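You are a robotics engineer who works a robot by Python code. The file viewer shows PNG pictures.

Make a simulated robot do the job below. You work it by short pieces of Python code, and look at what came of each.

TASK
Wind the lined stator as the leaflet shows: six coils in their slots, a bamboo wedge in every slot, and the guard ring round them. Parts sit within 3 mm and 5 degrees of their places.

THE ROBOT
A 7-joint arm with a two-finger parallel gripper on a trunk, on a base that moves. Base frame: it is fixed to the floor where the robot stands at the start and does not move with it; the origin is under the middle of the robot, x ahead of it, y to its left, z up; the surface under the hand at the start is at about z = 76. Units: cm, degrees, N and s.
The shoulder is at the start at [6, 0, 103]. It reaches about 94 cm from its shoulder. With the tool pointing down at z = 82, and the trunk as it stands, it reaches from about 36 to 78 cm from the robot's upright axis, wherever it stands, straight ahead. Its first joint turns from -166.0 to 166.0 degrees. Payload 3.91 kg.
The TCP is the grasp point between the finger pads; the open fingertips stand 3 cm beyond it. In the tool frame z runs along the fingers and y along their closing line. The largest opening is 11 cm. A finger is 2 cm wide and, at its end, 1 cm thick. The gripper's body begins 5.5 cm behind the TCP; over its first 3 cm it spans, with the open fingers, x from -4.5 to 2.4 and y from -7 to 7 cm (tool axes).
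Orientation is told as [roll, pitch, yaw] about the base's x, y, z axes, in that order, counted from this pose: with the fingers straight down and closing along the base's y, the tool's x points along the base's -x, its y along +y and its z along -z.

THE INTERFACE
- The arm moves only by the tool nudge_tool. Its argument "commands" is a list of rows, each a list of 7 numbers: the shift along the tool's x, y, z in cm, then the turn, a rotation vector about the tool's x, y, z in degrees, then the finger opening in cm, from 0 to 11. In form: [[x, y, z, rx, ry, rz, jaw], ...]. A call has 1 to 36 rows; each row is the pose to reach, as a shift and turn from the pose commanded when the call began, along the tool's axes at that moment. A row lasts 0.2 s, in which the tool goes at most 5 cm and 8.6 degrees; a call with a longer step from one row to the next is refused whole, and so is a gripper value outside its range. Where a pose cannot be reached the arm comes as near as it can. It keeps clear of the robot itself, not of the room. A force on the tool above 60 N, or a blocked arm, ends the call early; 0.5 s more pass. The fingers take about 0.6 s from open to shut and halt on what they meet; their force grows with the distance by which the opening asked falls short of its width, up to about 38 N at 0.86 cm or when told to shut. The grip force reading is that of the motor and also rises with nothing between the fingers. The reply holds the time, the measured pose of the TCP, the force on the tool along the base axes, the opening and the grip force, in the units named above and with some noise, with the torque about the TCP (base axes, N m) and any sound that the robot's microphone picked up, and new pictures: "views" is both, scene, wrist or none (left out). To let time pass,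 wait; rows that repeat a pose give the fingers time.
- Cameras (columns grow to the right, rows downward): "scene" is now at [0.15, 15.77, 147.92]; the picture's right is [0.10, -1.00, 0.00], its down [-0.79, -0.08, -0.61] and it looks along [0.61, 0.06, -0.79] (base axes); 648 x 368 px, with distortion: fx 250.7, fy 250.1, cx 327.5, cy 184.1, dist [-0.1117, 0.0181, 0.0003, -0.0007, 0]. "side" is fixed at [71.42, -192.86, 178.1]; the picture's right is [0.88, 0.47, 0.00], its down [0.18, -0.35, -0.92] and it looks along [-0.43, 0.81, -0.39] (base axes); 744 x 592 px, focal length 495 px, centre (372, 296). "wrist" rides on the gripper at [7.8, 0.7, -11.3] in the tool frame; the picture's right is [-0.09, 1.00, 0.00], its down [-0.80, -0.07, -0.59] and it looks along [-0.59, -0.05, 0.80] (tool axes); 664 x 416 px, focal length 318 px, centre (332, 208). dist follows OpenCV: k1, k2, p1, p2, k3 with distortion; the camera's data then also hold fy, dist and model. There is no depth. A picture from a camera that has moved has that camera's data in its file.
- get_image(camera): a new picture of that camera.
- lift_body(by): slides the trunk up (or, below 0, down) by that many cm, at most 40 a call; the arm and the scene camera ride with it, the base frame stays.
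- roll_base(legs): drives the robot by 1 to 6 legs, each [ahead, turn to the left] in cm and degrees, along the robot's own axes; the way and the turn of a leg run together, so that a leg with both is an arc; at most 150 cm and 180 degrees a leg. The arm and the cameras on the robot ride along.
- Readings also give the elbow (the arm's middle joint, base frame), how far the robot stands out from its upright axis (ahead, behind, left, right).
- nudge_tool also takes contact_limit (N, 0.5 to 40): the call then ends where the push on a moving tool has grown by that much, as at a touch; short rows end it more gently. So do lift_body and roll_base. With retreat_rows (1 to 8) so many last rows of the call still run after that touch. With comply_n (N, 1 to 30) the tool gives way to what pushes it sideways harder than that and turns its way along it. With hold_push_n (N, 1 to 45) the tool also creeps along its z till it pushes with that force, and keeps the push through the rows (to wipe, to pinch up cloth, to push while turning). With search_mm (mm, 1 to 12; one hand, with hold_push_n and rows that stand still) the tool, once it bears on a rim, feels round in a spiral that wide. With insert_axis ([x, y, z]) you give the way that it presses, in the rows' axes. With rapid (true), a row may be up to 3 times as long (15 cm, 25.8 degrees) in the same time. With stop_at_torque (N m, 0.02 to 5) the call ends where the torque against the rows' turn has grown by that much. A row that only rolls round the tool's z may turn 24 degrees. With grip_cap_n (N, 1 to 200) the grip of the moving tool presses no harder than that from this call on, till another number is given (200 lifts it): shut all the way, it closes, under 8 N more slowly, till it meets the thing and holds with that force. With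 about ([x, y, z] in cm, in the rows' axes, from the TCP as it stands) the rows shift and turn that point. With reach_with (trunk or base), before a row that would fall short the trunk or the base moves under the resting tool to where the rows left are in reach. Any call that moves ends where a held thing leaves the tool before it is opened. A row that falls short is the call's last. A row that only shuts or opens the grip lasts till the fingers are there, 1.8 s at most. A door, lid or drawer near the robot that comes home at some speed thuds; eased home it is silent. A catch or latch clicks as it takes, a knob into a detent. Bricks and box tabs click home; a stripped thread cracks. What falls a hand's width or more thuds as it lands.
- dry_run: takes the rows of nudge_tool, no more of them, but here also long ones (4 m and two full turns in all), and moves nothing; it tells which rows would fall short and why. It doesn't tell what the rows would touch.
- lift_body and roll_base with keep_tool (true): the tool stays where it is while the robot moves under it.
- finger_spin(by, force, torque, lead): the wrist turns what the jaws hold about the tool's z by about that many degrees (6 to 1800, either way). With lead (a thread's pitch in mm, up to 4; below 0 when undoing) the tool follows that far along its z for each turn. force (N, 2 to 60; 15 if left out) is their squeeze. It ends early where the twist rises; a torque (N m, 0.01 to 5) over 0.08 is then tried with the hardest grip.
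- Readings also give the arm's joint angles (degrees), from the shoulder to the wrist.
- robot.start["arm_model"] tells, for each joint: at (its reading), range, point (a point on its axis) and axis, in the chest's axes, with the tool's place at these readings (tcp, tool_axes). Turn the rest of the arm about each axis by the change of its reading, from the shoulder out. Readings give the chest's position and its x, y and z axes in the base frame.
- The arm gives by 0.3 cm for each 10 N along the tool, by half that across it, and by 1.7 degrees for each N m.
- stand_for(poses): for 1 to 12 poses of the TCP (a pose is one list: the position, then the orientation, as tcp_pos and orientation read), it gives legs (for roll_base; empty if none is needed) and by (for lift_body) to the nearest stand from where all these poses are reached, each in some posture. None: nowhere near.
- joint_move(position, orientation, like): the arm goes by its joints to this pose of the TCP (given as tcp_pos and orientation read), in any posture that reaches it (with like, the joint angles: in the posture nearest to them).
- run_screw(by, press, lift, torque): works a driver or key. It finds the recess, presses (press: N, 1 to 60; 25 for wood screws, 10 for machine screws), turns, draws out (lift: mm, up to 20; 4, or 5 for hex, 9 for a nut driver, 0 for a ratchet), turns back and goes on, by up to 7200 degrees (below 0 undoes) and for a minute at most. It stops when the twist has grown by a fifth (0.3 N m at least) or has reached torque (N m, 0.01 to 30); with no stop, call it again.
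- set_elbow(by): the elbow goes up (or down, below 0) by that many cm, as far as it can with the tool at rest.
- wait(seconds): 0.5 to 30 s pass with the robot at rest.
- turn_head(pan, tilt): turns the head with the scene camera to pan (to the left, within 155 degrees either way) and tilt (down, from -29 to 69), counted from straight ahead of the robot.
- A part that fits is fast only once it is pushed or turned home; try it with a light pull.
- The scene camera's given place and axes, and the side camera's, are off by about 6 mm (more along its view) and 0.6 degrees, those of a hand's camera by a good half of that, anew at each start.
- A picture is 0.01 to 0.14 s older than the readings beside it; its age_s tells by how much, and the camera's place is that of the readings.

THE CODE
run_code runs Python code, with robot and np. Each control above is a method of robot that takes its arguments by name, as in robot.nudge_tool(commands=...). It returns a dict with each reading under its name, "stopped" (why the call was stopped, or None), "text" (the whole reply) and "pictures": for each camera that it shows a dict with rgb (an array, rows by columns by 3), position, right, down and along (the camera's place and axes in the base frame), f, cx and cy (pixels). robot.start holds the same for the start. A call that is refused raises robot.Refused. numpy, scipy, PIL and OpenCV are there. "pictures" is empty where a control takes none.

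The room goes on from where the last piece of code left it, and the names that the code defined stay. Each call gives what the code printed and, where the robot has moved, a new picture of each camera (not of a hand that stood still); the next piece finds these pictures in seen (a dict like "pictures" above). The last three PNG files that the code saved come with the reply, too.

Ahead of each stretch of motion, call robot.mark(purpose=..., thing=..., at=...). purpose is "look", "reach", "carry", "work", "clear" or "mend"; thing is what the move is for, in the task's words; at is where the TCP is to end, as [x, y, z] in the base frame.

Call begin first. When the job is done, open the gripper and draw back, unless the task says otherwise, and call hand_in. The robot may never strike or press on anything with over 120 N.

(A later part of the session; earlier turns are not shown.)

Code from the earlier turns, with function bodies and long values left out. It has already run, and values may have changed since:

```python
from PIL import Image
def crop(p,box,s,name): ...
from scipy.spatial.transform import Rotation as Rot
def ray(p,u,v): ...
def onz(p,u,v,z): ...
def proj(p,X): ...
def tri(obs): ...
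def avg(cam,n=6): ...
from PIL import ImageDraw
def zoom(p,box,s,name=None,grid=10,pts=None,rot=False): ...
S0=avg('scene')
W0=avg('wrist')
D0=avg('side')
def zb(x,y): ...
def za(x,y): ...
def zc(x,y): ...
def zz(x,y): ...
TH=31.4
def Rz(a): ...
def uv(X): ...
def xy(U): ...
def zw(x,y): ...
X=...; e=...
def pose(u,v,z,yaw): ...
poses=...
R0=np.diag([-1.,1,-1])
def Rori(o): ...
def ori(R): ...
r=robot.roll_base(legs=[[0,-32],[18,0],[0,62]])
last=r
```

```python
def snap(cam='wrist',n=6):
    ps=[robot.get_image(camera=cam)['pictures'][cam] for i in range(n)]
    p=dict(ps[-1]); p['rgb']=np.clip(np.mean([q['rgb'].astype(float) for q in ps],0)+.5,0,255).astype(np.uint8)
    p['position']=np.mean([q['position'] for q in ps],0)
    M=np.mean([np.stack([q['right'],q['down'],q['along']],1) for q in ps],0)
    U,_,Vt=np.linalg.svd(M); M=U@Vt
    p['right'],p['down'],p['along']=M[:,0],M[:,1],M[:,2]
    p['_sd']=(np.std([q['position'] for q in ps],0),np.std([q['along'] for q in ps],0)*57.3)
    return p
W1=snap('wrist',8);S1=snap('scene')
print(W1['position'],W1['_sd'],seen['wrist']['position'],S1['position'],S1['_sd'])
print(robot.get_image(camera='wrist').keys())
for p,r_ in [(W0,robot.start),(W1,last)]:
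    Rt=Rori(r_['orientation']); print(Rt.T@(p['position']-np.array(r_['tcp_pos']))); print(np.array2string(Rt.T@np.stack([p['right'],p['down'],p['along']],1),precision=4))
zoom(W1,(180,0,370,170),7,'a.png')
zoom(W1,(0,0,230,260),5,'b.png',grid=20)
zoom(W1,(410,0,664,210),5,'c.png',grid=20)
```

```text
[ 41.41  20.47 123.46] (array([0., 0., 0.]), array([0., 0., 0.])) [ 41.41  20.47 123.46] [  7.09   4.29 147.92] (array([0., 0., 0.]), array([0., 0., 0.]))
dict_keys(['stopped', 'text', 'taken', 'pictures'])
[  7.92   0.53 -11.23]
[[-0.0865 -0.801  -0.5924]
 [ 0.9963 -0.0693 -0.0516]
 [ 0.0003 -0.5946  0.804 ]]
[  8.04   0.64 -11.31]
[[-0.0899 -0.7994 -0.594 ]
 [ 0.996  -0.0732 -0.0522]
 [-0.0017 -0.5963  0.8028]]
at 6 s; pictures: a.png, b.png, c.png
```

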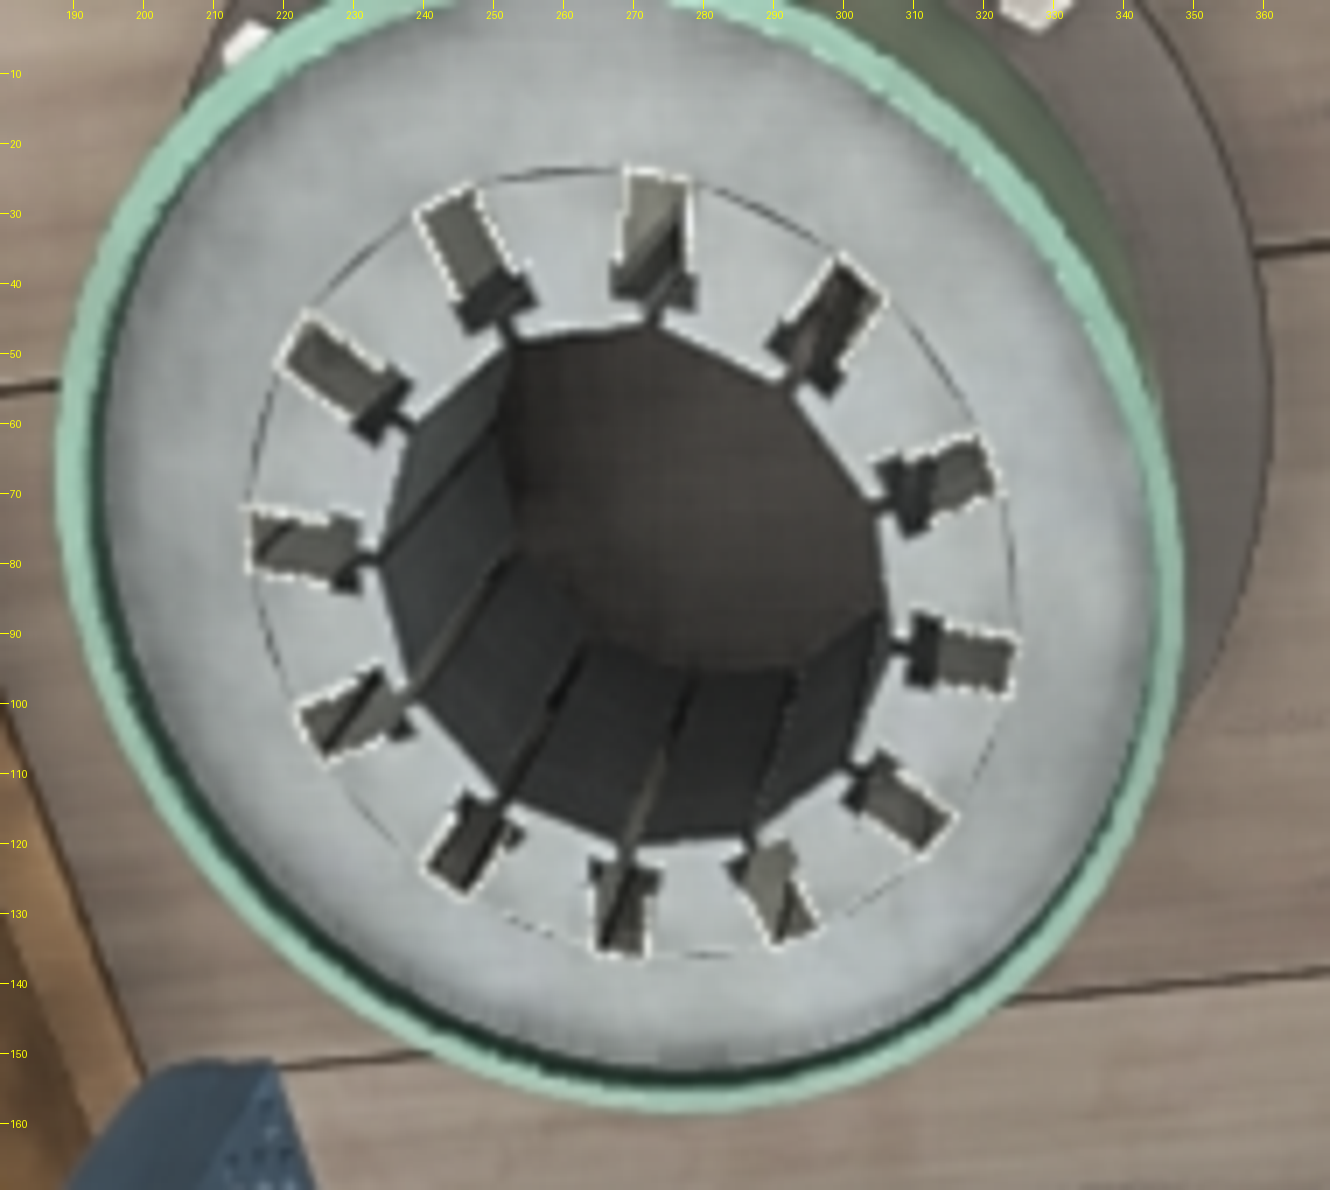

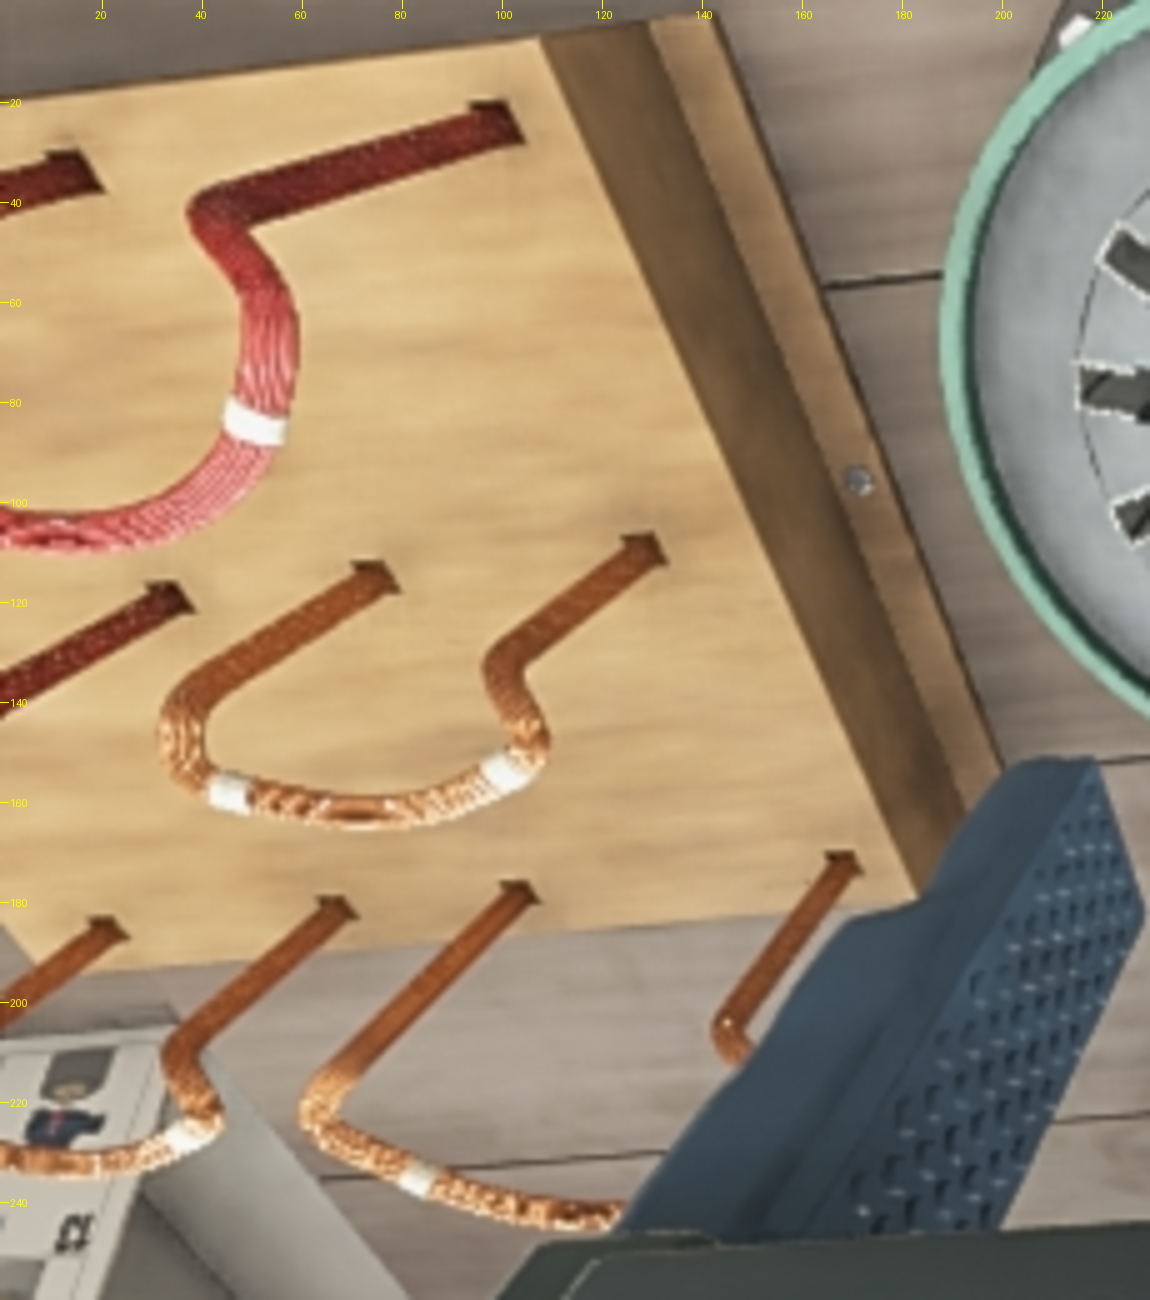

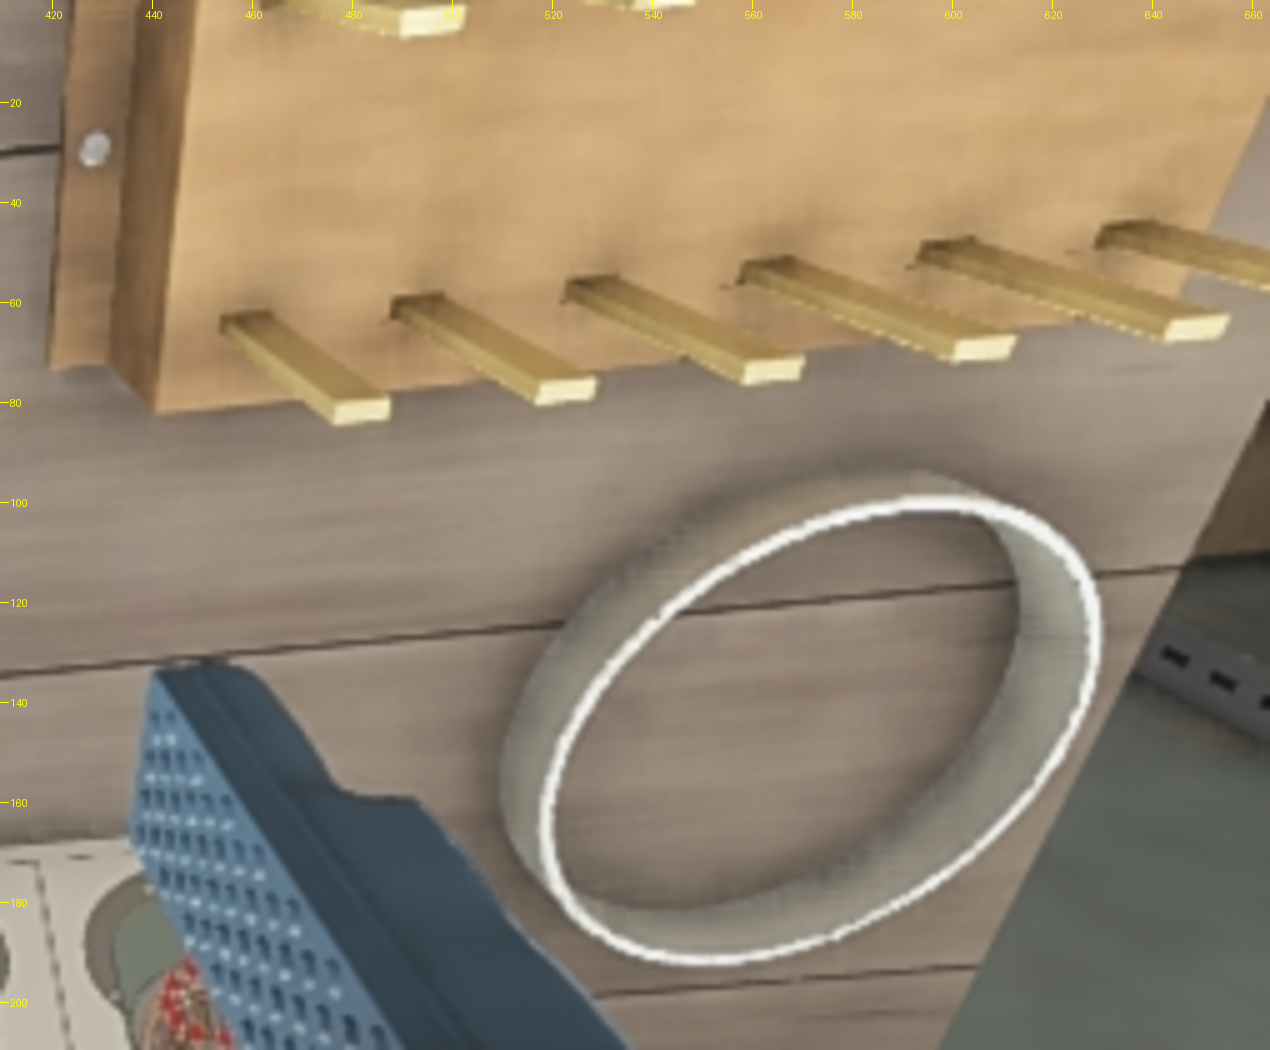

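```python
zoom(W1,(235,170,425,245),7,'a.png',rot=True,grid=0)
zoom(S1,(292,70,420,170),9,'b.png')
```

```text
at 6 s; pictures: a.png, b.png
```

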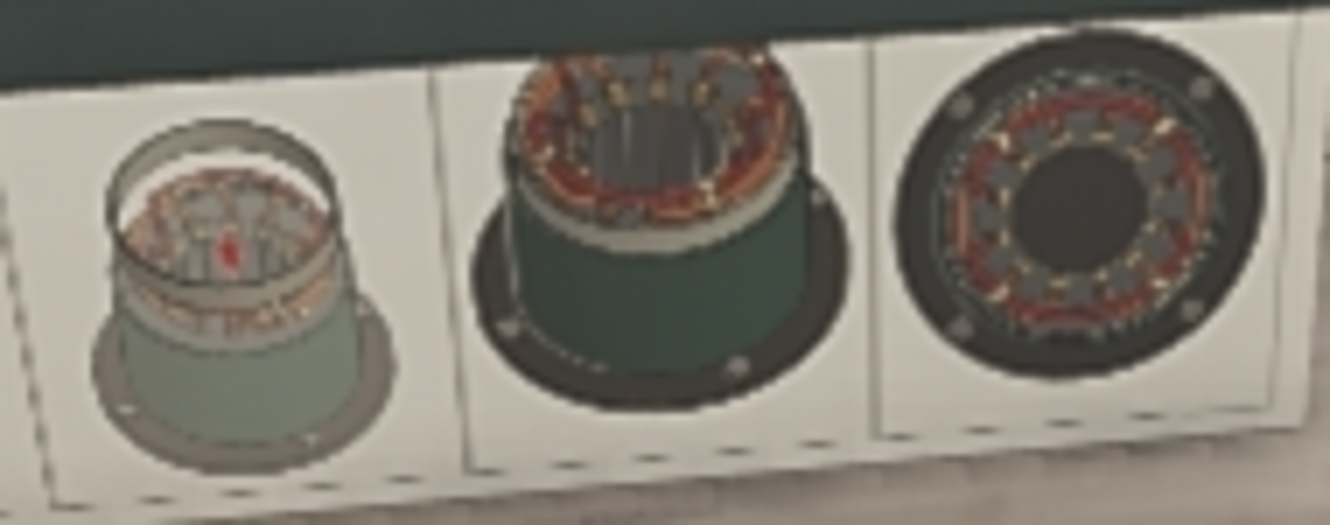

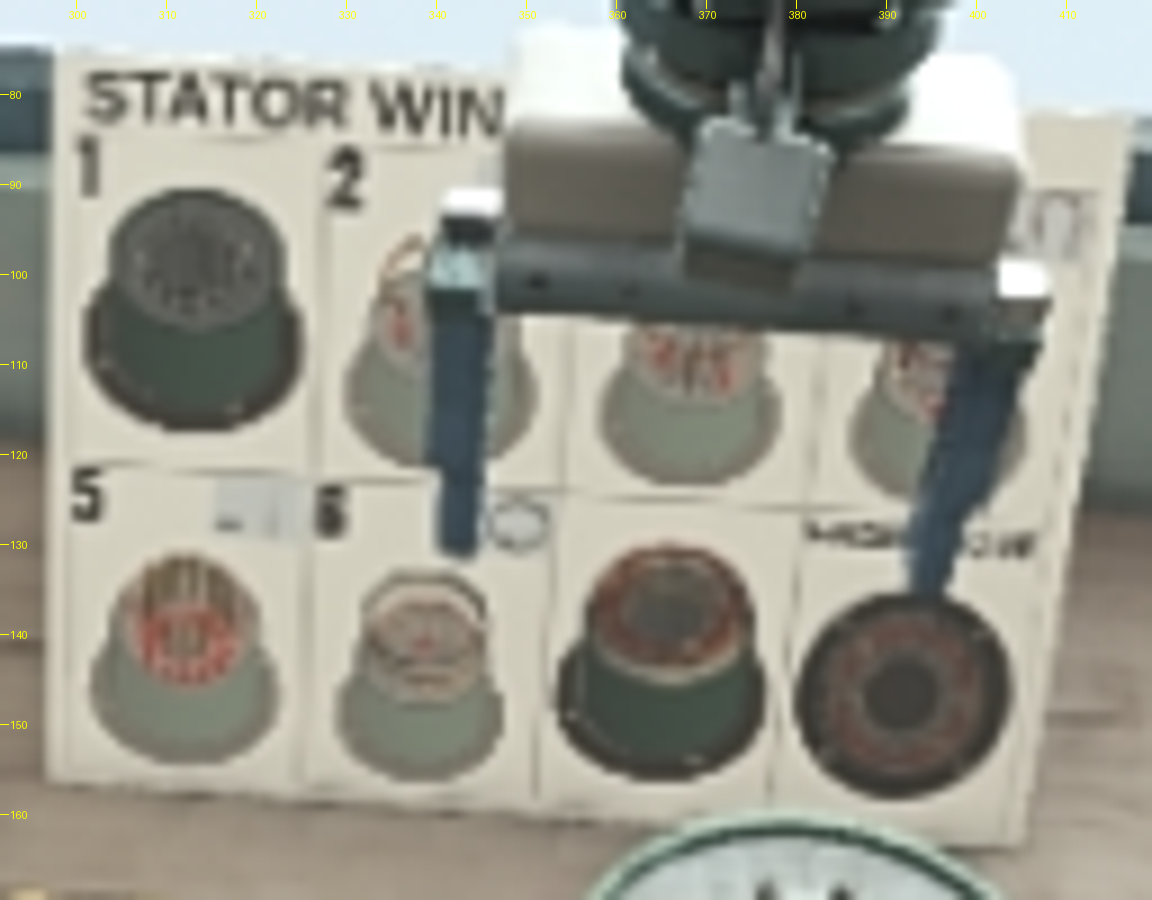

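```python
from scipy.spatial.transform import Slerp
from scipy.ndimage import gaussian_filter1d
LOG=[]
def Rb(psi,pitch=0,roll=0):
    # tool orientation (base frame) for yaw psi in bench axes; pitch>0 points the fingers forward
    return Rz(TH+psi)@Rot.from_euler('y',-pitch,degrees=True).as_matrix()@Rot.from_euler('x',roll,degrees=True).as_matrix()@R0
def cur():
    return np.array(last['tcp_pos'],float),Rori(last['orientation'])
def plan(wps,p0,Ra,j0,vmax=4.2,wmax=7.8,blend=2.0,ramp=3):
    # wps: (pos(base),R or None,jaw or None); returns smooth rows
    Ps=[p0];Rs=[Ra];Js=[j0]
    for w in wps:
        Ps.append(np.array(w[0],float));Rs.append(Rs[-1] if len(w)<2 or w[1] is None else w[1]);Js.append(Js[-1] if len(w)<3 or w[2] is None else w[2])
    T=[0]
    for i in range(1,len(Ps)):
        a=np.degrees(Rot.from_matrix(Rs[i-1].T@Rs[i]).magnitude())
        v=wps[i-1][3] if len(wps[i-1])>3 else vmax
        T.append(T[-1]+max(np.linalg.norm(Ps[i]-Ps[i-1])/v,a/wmax,1e-3))
    T=np.array(T);dt=0.02;pad=ramp*1.0
    t=np.arange(-pad,T[-1]+pad+dt,dt);tc=np.clip(t,0,T[-1])
    Pp=np.stack([np.interp(tc,T,[p[k] for p in Ps]) for k in range(3)],1)
    k=np.hanning(max(3,int(min(blend,ramp)/dt))|1);k/=k.sum()
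    sm=lambda a: np.convolve(np.pad(a,len(k)//2,mode='edge'),k,'valid')
    Pp=np.stack([sm(Pp[:,i]) for i in range(3)],1);ts=np.clip(sm(tc),0,T[-1])
    h=min(blend,ramp)/2; n=max(1,int(np.ceil(T[-1]+2*h*0.8)))
    tt=np.linspace(-h*0.8,T[-1]+h*0.8,n+1)[1:]
    sl=Slerp(T,Rot.from_matrix(np.array(Rs)))
    rows=[]
    for i,x in enumerate(tt):
        p=np.array([np.interp(x,t,Pp[:,c]) for c in range(3)]);s=np.interp(x,t,ts)
        if i==n-1: p=Ps[-1];s=T[-1]
        R=sl([s]).as_matrix()[0]
        rows.append(list(Ra.T@(p-p0))+list(Rot.from_matrix(Ra.T@R).as_rotvec(degrees=True))+[float(np.interp(s,T,Js))])
    return [[float(round(v,4)) for v in r_] for r_ in rows]
JAW=11.0
def show(r):
    p=np.array(r['tcp_pos']);o=r['orientation']
    print('t',r['time'],'uvz',uv(p),'rpy',o[0],o[1],'psi',round((o[2]-TH+180)%360-180,2),'F',uv(r['force']),'T',uv(r['ft_torque']),'w',r['width'],r['finger_force'],'stop',r['stopped'])
    for l in r['text'].split('\n'):
        if l.split(':')[0] not in ('time','tcp_pos','orientation','force','ft_torque','width','finger_force','joint angles','elbow','trunk travel left (down, up)','robot x, y, heading','stands out','chest position','chest axes','head pan, tilt'): print('  >',l)
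def run(rows,**kw):
    global last,JAW
    r=robot.nudge_tool(commands=rows,**kw); last=r; JAW=rows[-1][6]; LOG.append(r); show(r); return r
def go(wps,dry=False,kw={},**pk):
    p0,Ra=cur(); rows=plan(wps,p0,Ra,JAW,**pk)
    if dry:
        print(len(rows),robot.dry_run(commands=rows[:36])['text']); return rows
    assert len(rows)<=36,len(rows)
    return run(rows,**kw)
tgt=xy([77.5,-7.5,105.5])
go([(tgt,Rb(0,36),2.5)],dry=True)
robot.mark(purpose='look',thing='leaflet',at=[float(x) for x in tgt])
go([(tgt,Rb(0,36),2.5)])
W2=snap('wrist');W2['r']=last
zoom(W2,(330,0,640,190),4.5,'a.png',rot=True,grid=0)
zoom(W2,(60,0,400,190),4.2,'b.png',rot=True,grid=0)
```

```text
8 every row is in reach
t 8.1 uvz [ 77.4   -7.78 105.63] rpy 0.2 -35.9 psi -0.1 F [-0.27  0.52 -0.2 ] T [-0.01  0.02  0.  ] w 2.52 0.0 stop None
  > joints allow a turn about the tool's z of: [210.0, -220.0]
at 8 s; pictures: scene, wrist, side, a.png, b.png
```

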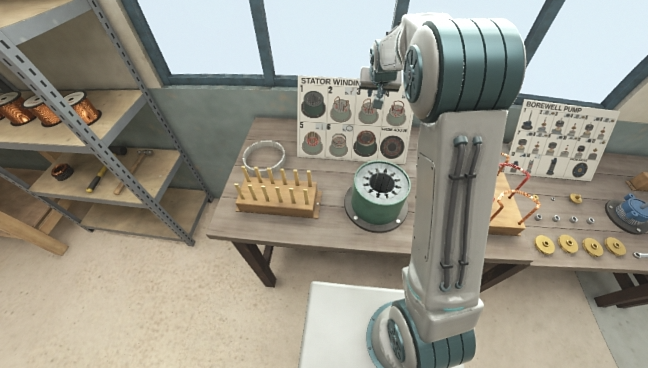

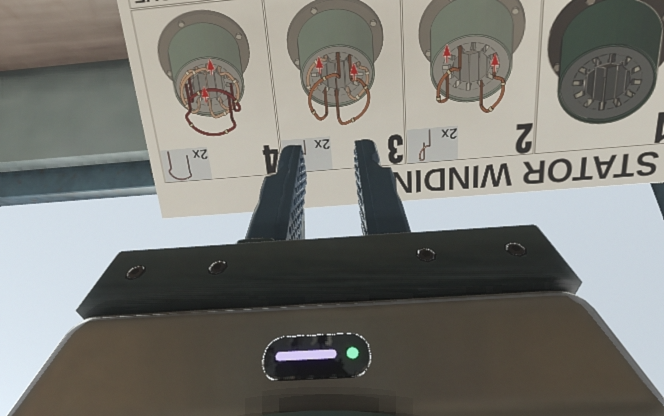

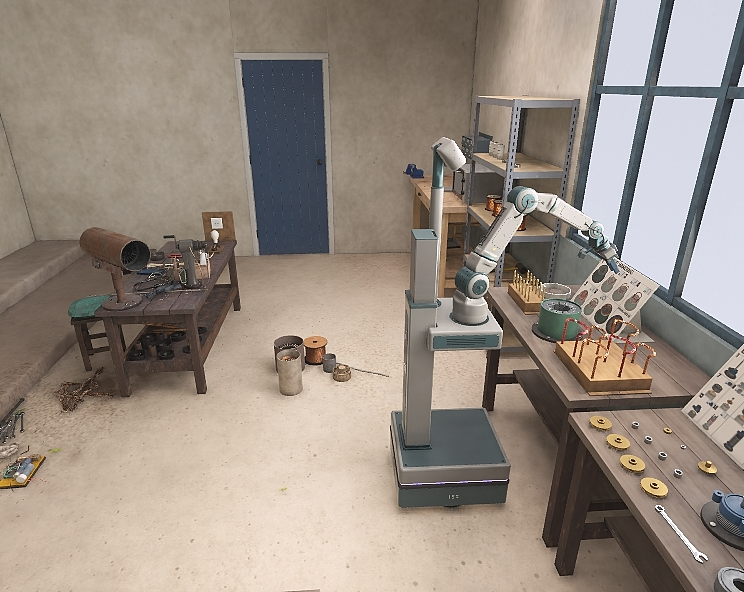

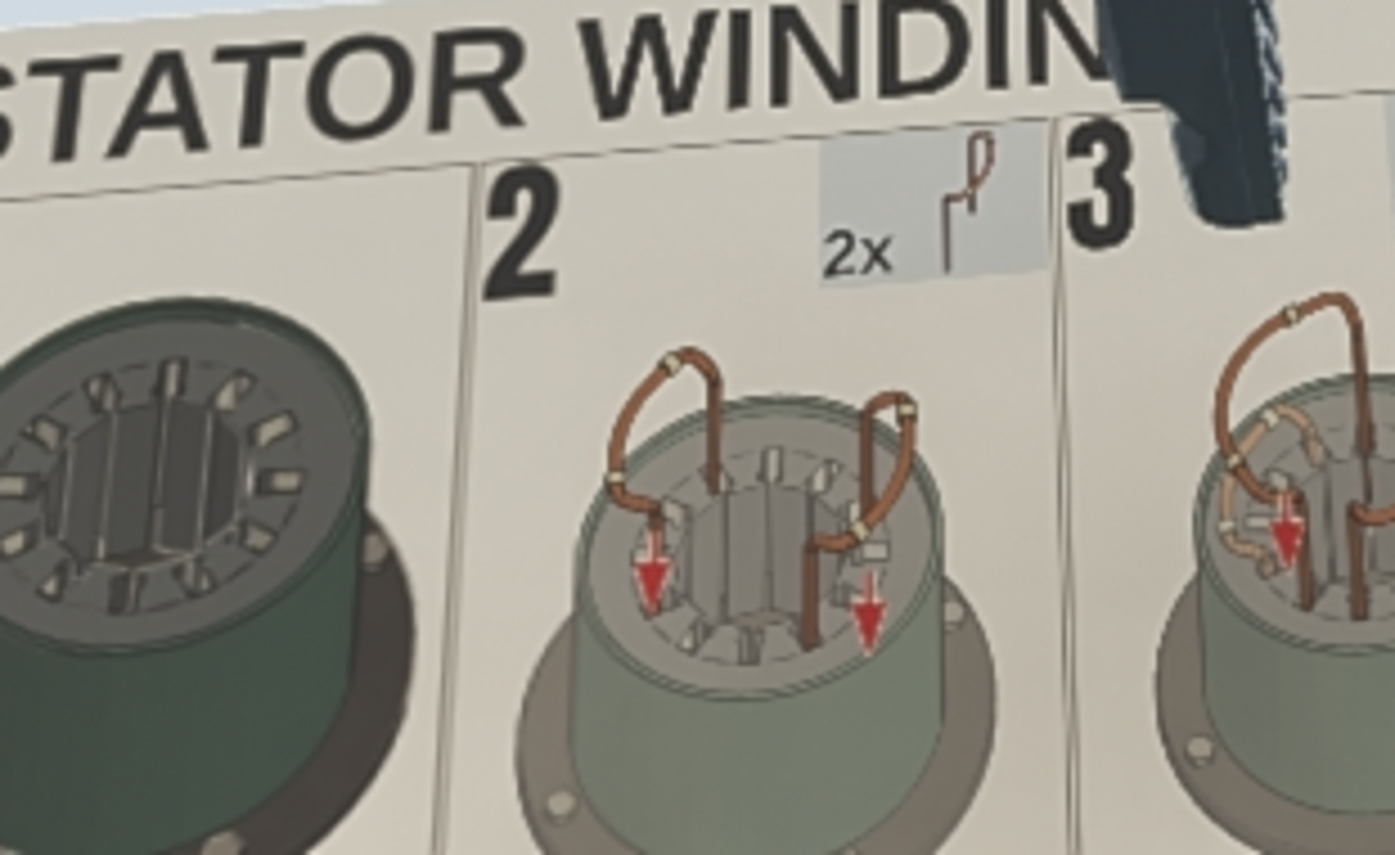

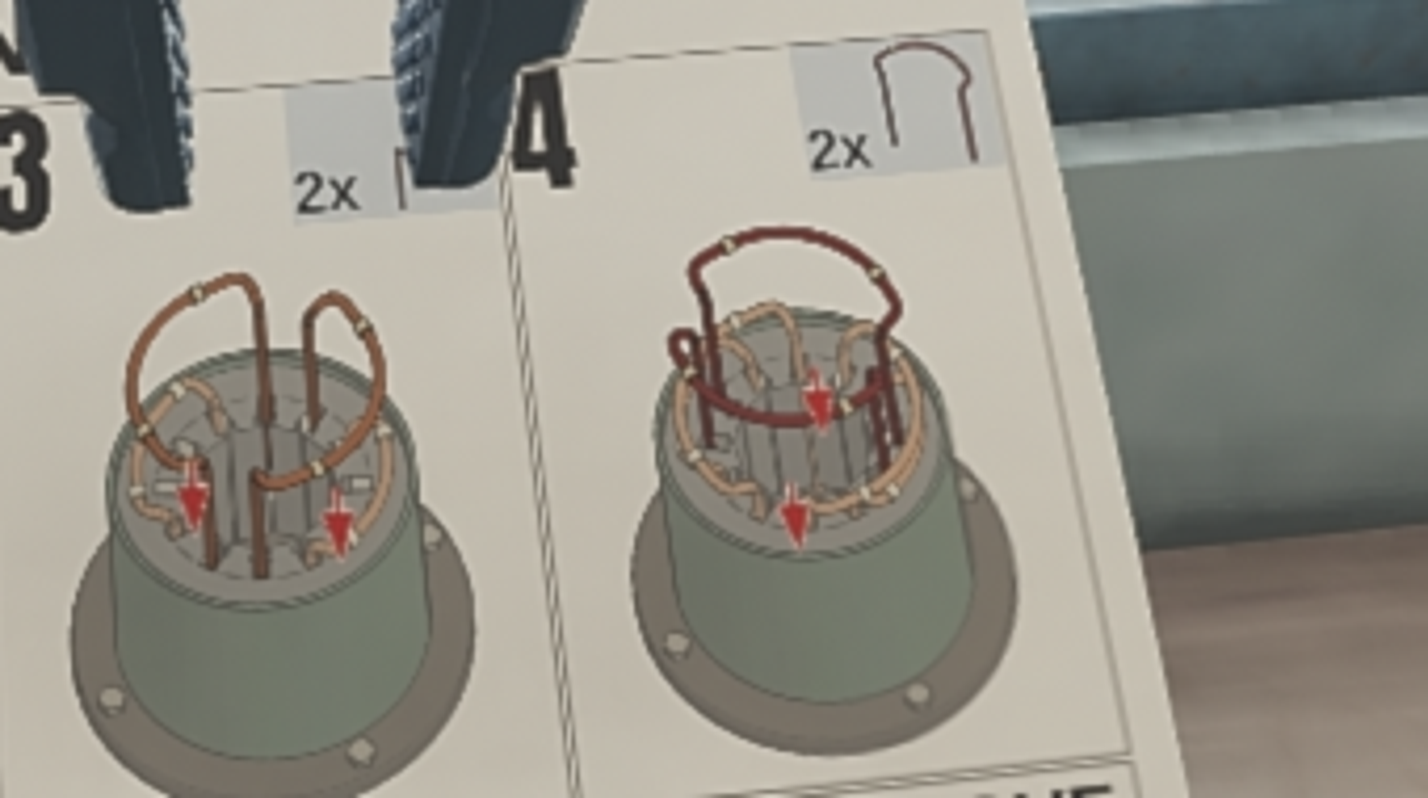

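```python
from scipy.ndimage import map_coordinates,gaussian_filter
W0['r']=robot.start
def sample(p,X,ch=None,img=None):
    q=proj(p,X.reshape(-1,3)); im=p['rgb'].astype(float) if img is None else img
    if im.ndim==2: return map_coordinates(im,[q[:,1],q[:,0]],order=1,mode='nearest').reshape(X.shape[:-1])
    return np.stack([map_coordinates(im[...,c],[q[:,1],q[:,0]],order=3,mode='constant') for c in range(3)],-1).reshape(X.shape)
def ortho(p,c,z,half,res,name=None,lines=None):
    g=np.arange(-half,half,res)+res/2
    U,V=np.meshgrid(c[0]-g,c[1]-g,indexing='ij')
    X=np.stack([U,V,np.full_like(U,z)],-1)@Rz(TH).T
    im=Image.fromarray(np.clip(sample(p,X),0,255).astype(np.uint8)); d=ImageDraw.Draw(im)
    f=lambda u,v:((c[1]+half-v)/res,(c[0]+half-u)/res)
    st=1 if half>3 else .5
    for k in np.arange(np.ceil((c[0]-half)/st)*st,c[0]+half,st): y=f(k,0)[1]; d.line([0,y,8,y],fill='yellow'); d.text((10,y-5),'%g'%k,fill='yellow')
    for k in np.arange(np.ceil((c[1]-half)/st)*st,c[1]+half,st): x=f(0,k)[0]; d.line([x,0,x,8],fill='yellow'); d.text((x-8,10),'%g'%k,fill='yellow')
    for L in lines or []: d.line([f(a[0],a[1]) for a in L],fill=(255,0,0))
    if name: im.save(name)
    return im
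print(uv(tri([(W0,*zc(356,432)),(W1,180+636/7-.5,583/7-.5)])[0]))
ortho(W1,(54.4,-11.7),88.5,9,0.015,'a.png')
ortho(W0,(54.4,-11.7),88.5,9,0.015,'b.png')
Rt=Rori(last['orientation']); print(Rt.T@(W2['position']-np.array(last['tcp_pos']))); print(np.array2string(Rt.T@np.stack([W2['right'],W2['down'],W2['along']],1),precision=4))
print(seen['wrist']['position'],W2['position'])
```

```text
[ 54.87 -11.57  87.51]
[  7.91   0.65 -11.23]
[[-0.0892 -0.7992 -0.5944]
 [ 0.996  -0.0719 -0.0528]
 [-0.0005 -0.5967  0.8024]]
[ 58.7   27.46 110.09] [ 58.7   27.46 110.09]
at 8 s; pictures: a.png, b.png
```

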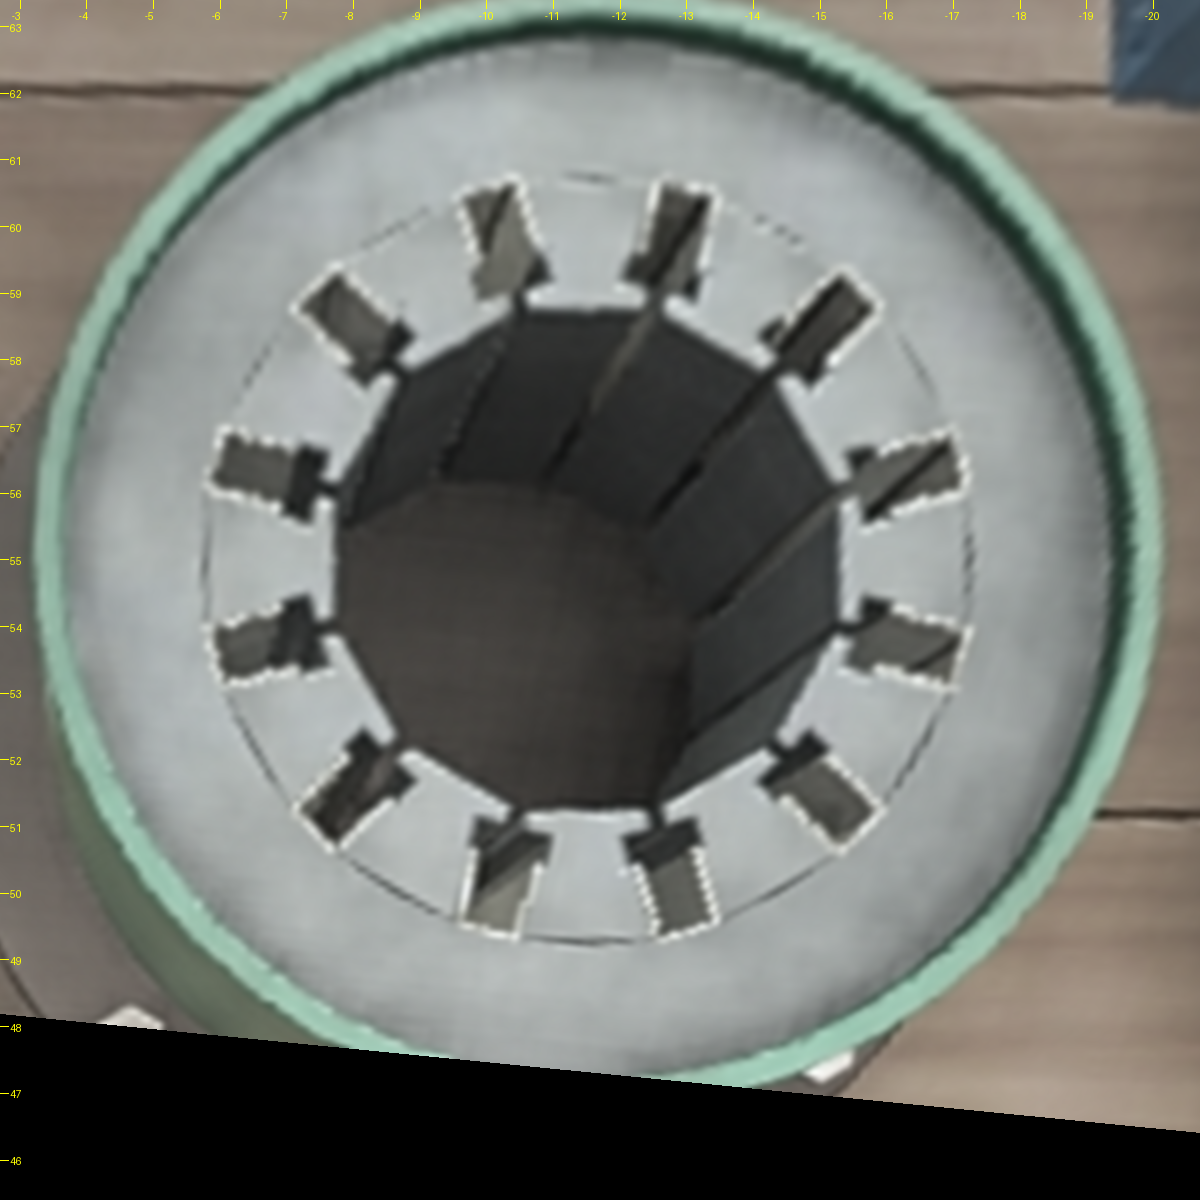

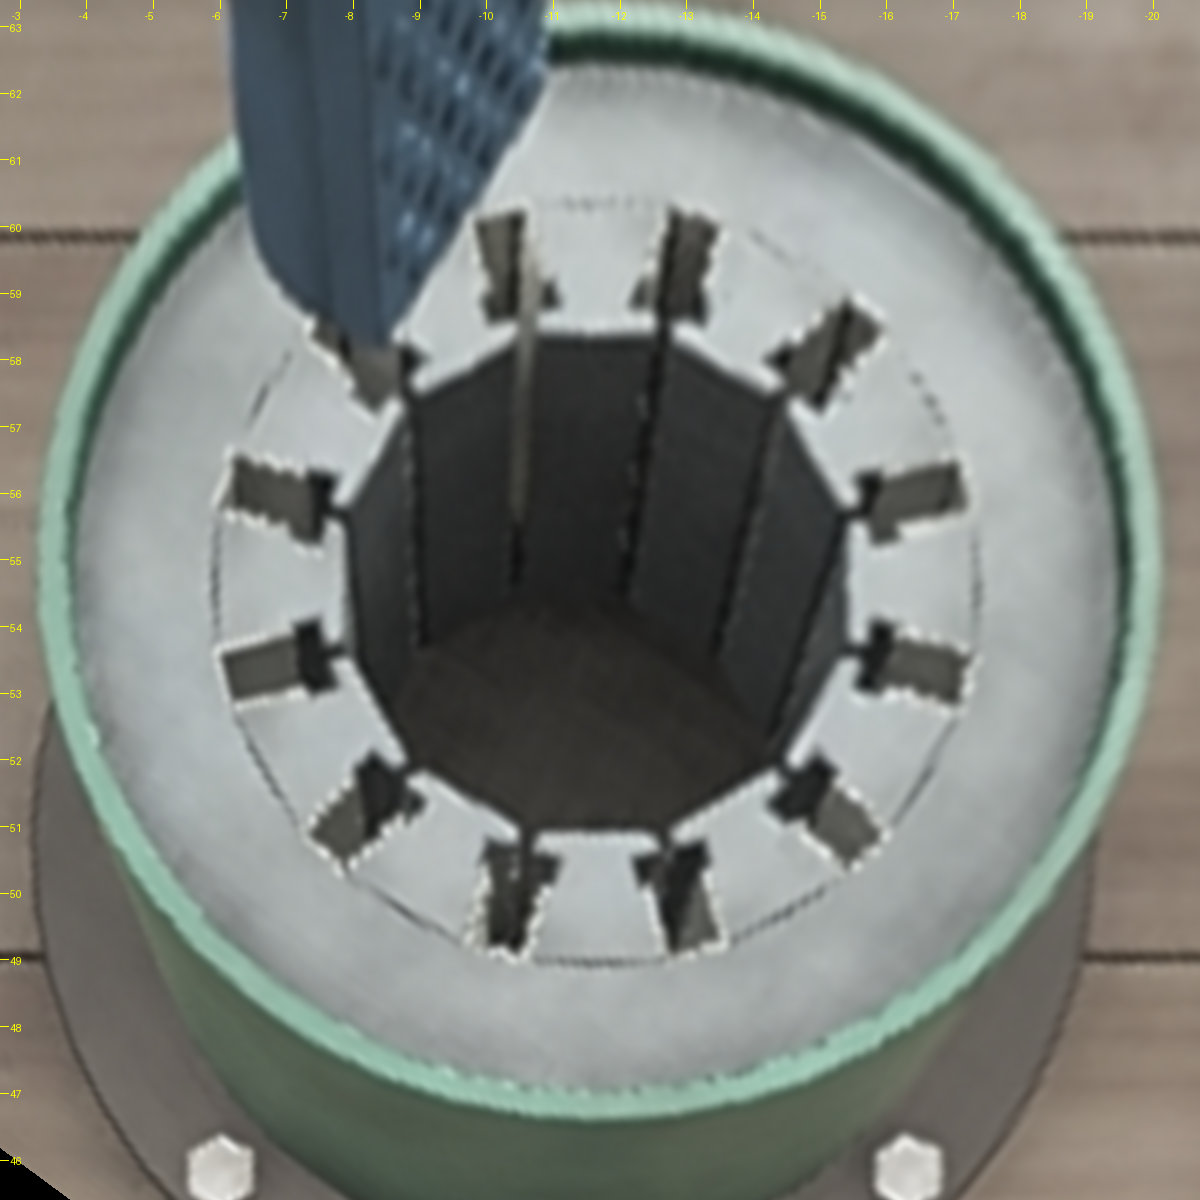

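```python
def z1(x,y): return (x/5-.5,y/5-.5)
for nm,o in [('low holeL',[(W1,*z1(643,548)),(S0,*zb(652,477)),(D0,*za(615,732))]),('low holeR',[(W1,*z1(372,575)),(S0,*zb(768,433)),(D0,*za(682,798))]),
 ('low tieL',[(W1,*z1(505,772)),(S0,*zb(660,325)),(D0,*za(668,605))]),('low tieR',[(W1,*z1(228,793)),(D0,*za(745,663))]),
 ('red tieL',[(W1,*z1(255,422)),(W0,251,211),(D0,*za(532,567))]),('red holeL',[(W1,*z1(497,122)),(W0,250,147),(D0,*za(435,725))]),
 ('low2 tieL',[(W1,*z1(182,1138)),(D0,*za(1000,727))]),('or2 tieR',[(W1,*z1(418,1180)),(D0,*za(965,648))])]:
    X,e=tri(o); print(nm,uv(X),e)
for a in [(643,548),(372,575),(497,122),(72,172),(170,597),(842,863),(518,893),(337,908),(105,930)]:
    print(uv(onz(W1,*z1(*a),82.0)))
ortho(W1,(61,-38),88.6,7,0.014,'a.png')
```

```text
low holeL [ 57.73 -32.63  82.33] [array([-4.7,  1.1]), array([-1.2,  1.2]), array([ 0.2, -0.1])]
low holeR [ 57.83 -40.25  82.3 ] [array([-5. ,  1.9]), array([-1.1,  1.2]), array([-0.1,  0.1])]
low tieL [ 59.78 -32.69  90.65] [array([-7.2, -0.5]), array([-1.5,  2.2]), array([ 1.3, -0.6])]
low tieR [ 60.26 -39.31  90.03] [array([-0.1,  1.6]), array([-0.5,  0.2])]
red tieL [ 51.68 -31.41  92.33] [array([-1.8, -1.2]), array([1.3, 0.4]), array([0. , 0.1])]
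red holeL [ 47.89 -30.78  82.02] [array([-0.7, -1.8]), array([1.1, 1.4]), array([-0.1,  0.1])]
low2 tieL [ 70.07 -47.25  90.02] [array([-0.2,  1.4]), array([-0.4,  0.3])]
or2 tieR [ 71.55 -40.62  91.11] [array([-0.4,  2.7]), array([-0.9,  0.6])]
[ 57.75 -32.18  82.  ]
[ 57.73 -39.7   82.  ]
[ 48.07 -30.81  82.  ]
[ 48.06 -41.08  82.  ]
[ 57.77 -45.43  82.  ]
[ 67.46 -30.82  82.  ]
[ 67.49 -40.99  82.  ]
[ 67.45 -46.75  82.  ]
[ 67.49 -54.31  82.  ]
at 8 s; pictures: a.png
```

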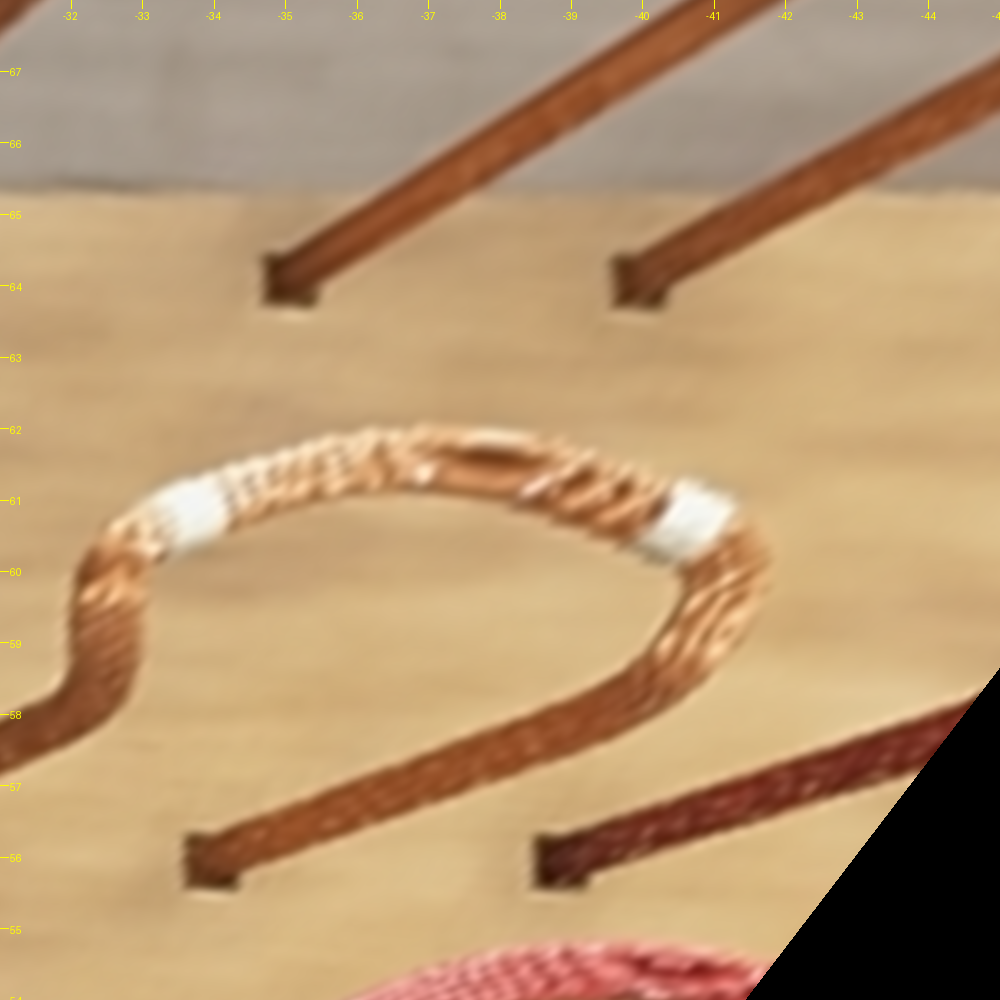

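```python
def mark(purpose,thing,U): robot.mark(purpose=purpose,thing=thing,at=[round(float(x),2) for x in xy(U)])
mark('reach','first small coil',[60.7,-36,92.2])
go([(xy([60.7,-36,99.5]),Rb(-90),2.6),(xy([60.7,-36,97]),None,None)])
W3=snap('wrist');W3['r']=last
zoom(W3,(200,0,480,240),5,'a.png')
Rt=Rori(last['orientation']); print(Rt.T@(W3['position']-np.array(last['tcp_pos']))); print(np.array2string(Rt.T@np.stack([W3['right'],W3['down'],W3['along']],1),precision=4))
print(last['joint angles'])
```

```text
t 11.6 uvz [ 60.83 -35.79  96.92] rpy 0.4 -0.1 psi -90.0 F [0.27 0.07 0.3 ] T [ 0.    0.02 -0.01] w 2.52 0.1 stop None
  > joints allow a turn about the tool's z of: [150.0, -290.0]
[  7.77   0.5  -11.33]
[[-0.089  -0.8011 -0.5918]
 [ 0.996  -0.0716 -0.0529]
 [-0.     -0.5942  0.8043]]
[-1.4, 29.9, -32.1, 100.1, 18.9, 55.1, 51.4]
at 12 s; pictures: scene, wrist, side, a.png
```

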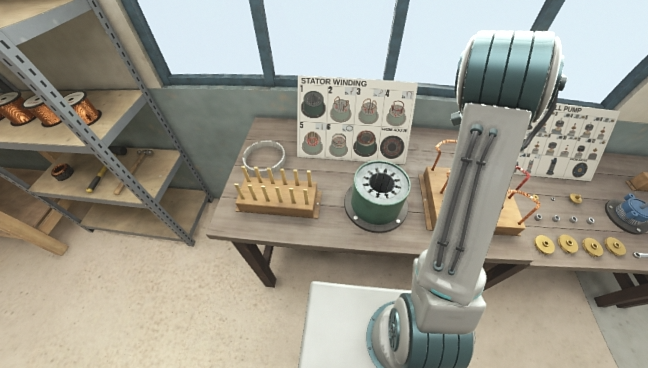

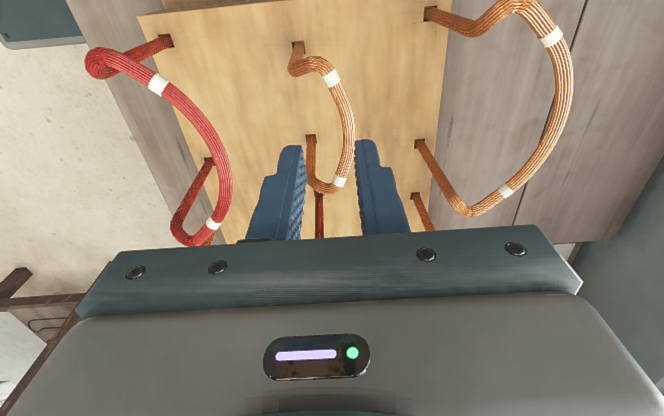

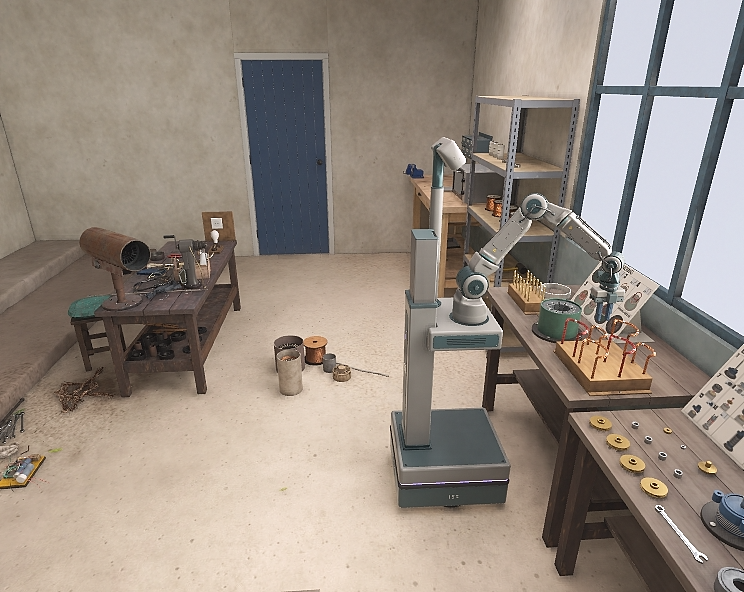

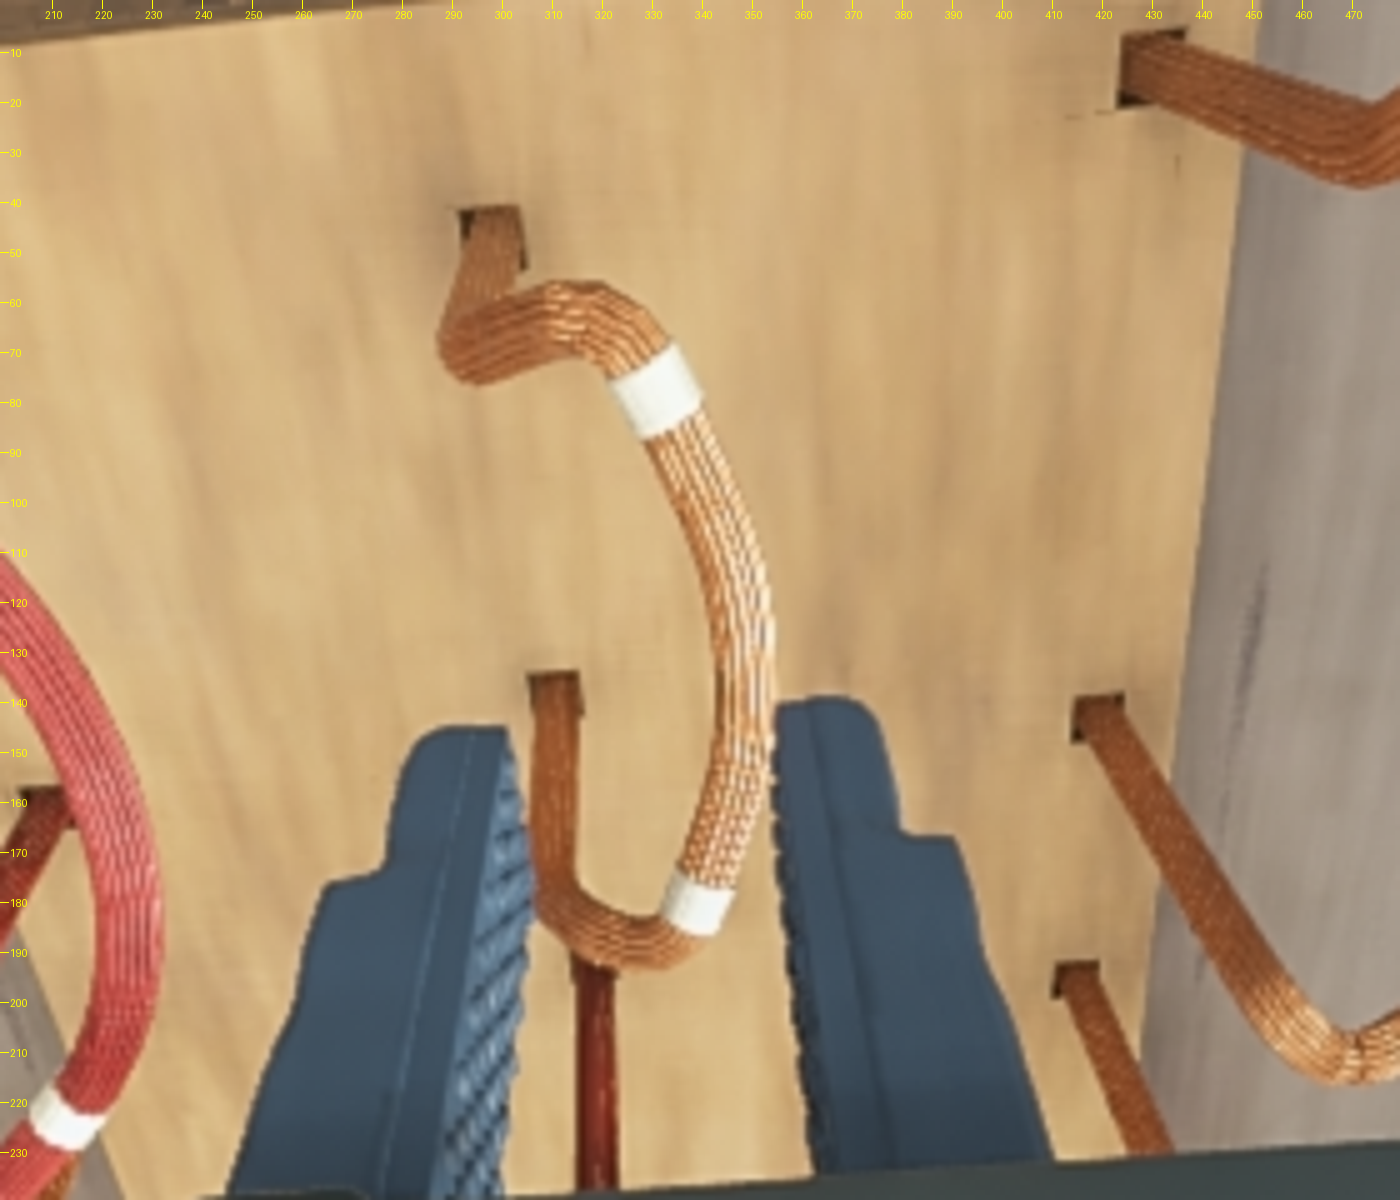

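```python
def zoomc(p,c,h,s,name=None,**k):
    return zoom(p,(int(c[0]-h),int(c[1]-h),int(c[0]+h),int(c[1]+h)),s,name,**k)
def sheet(ims,cols,name):
    w=max(i.width for i in ims);h=max(i.height for i in ims)
    S=Image.new('RGB',(w*cols,h*((len(ims)+cols-1)//cols)))
    for k,i in enumerate(ims): S.paste(i,((k%cols)*w,(k//cols)*h))
    S.save(name)
holes={'redL':(48.07,-30.81),'redR':(48.06,-41.08),'lowL':(57.75,-32.18),'lowR':(57.73,-39.7),'red2L':(57.77,-45.43),'or2L':(67.46,-30.82),'or2R':(67.49,-40.99),'low2L':(67.45,-46.75)}
for nm,W in [('a.png',W1),('b.png',W3),('c.png',W0)]:
    sheet([ortho(W,h,82.0,1.5,0.009) for h in holes.values()],4,nm)
```

```text
at 12 s; pictures: a.png, b.png, c.png
```

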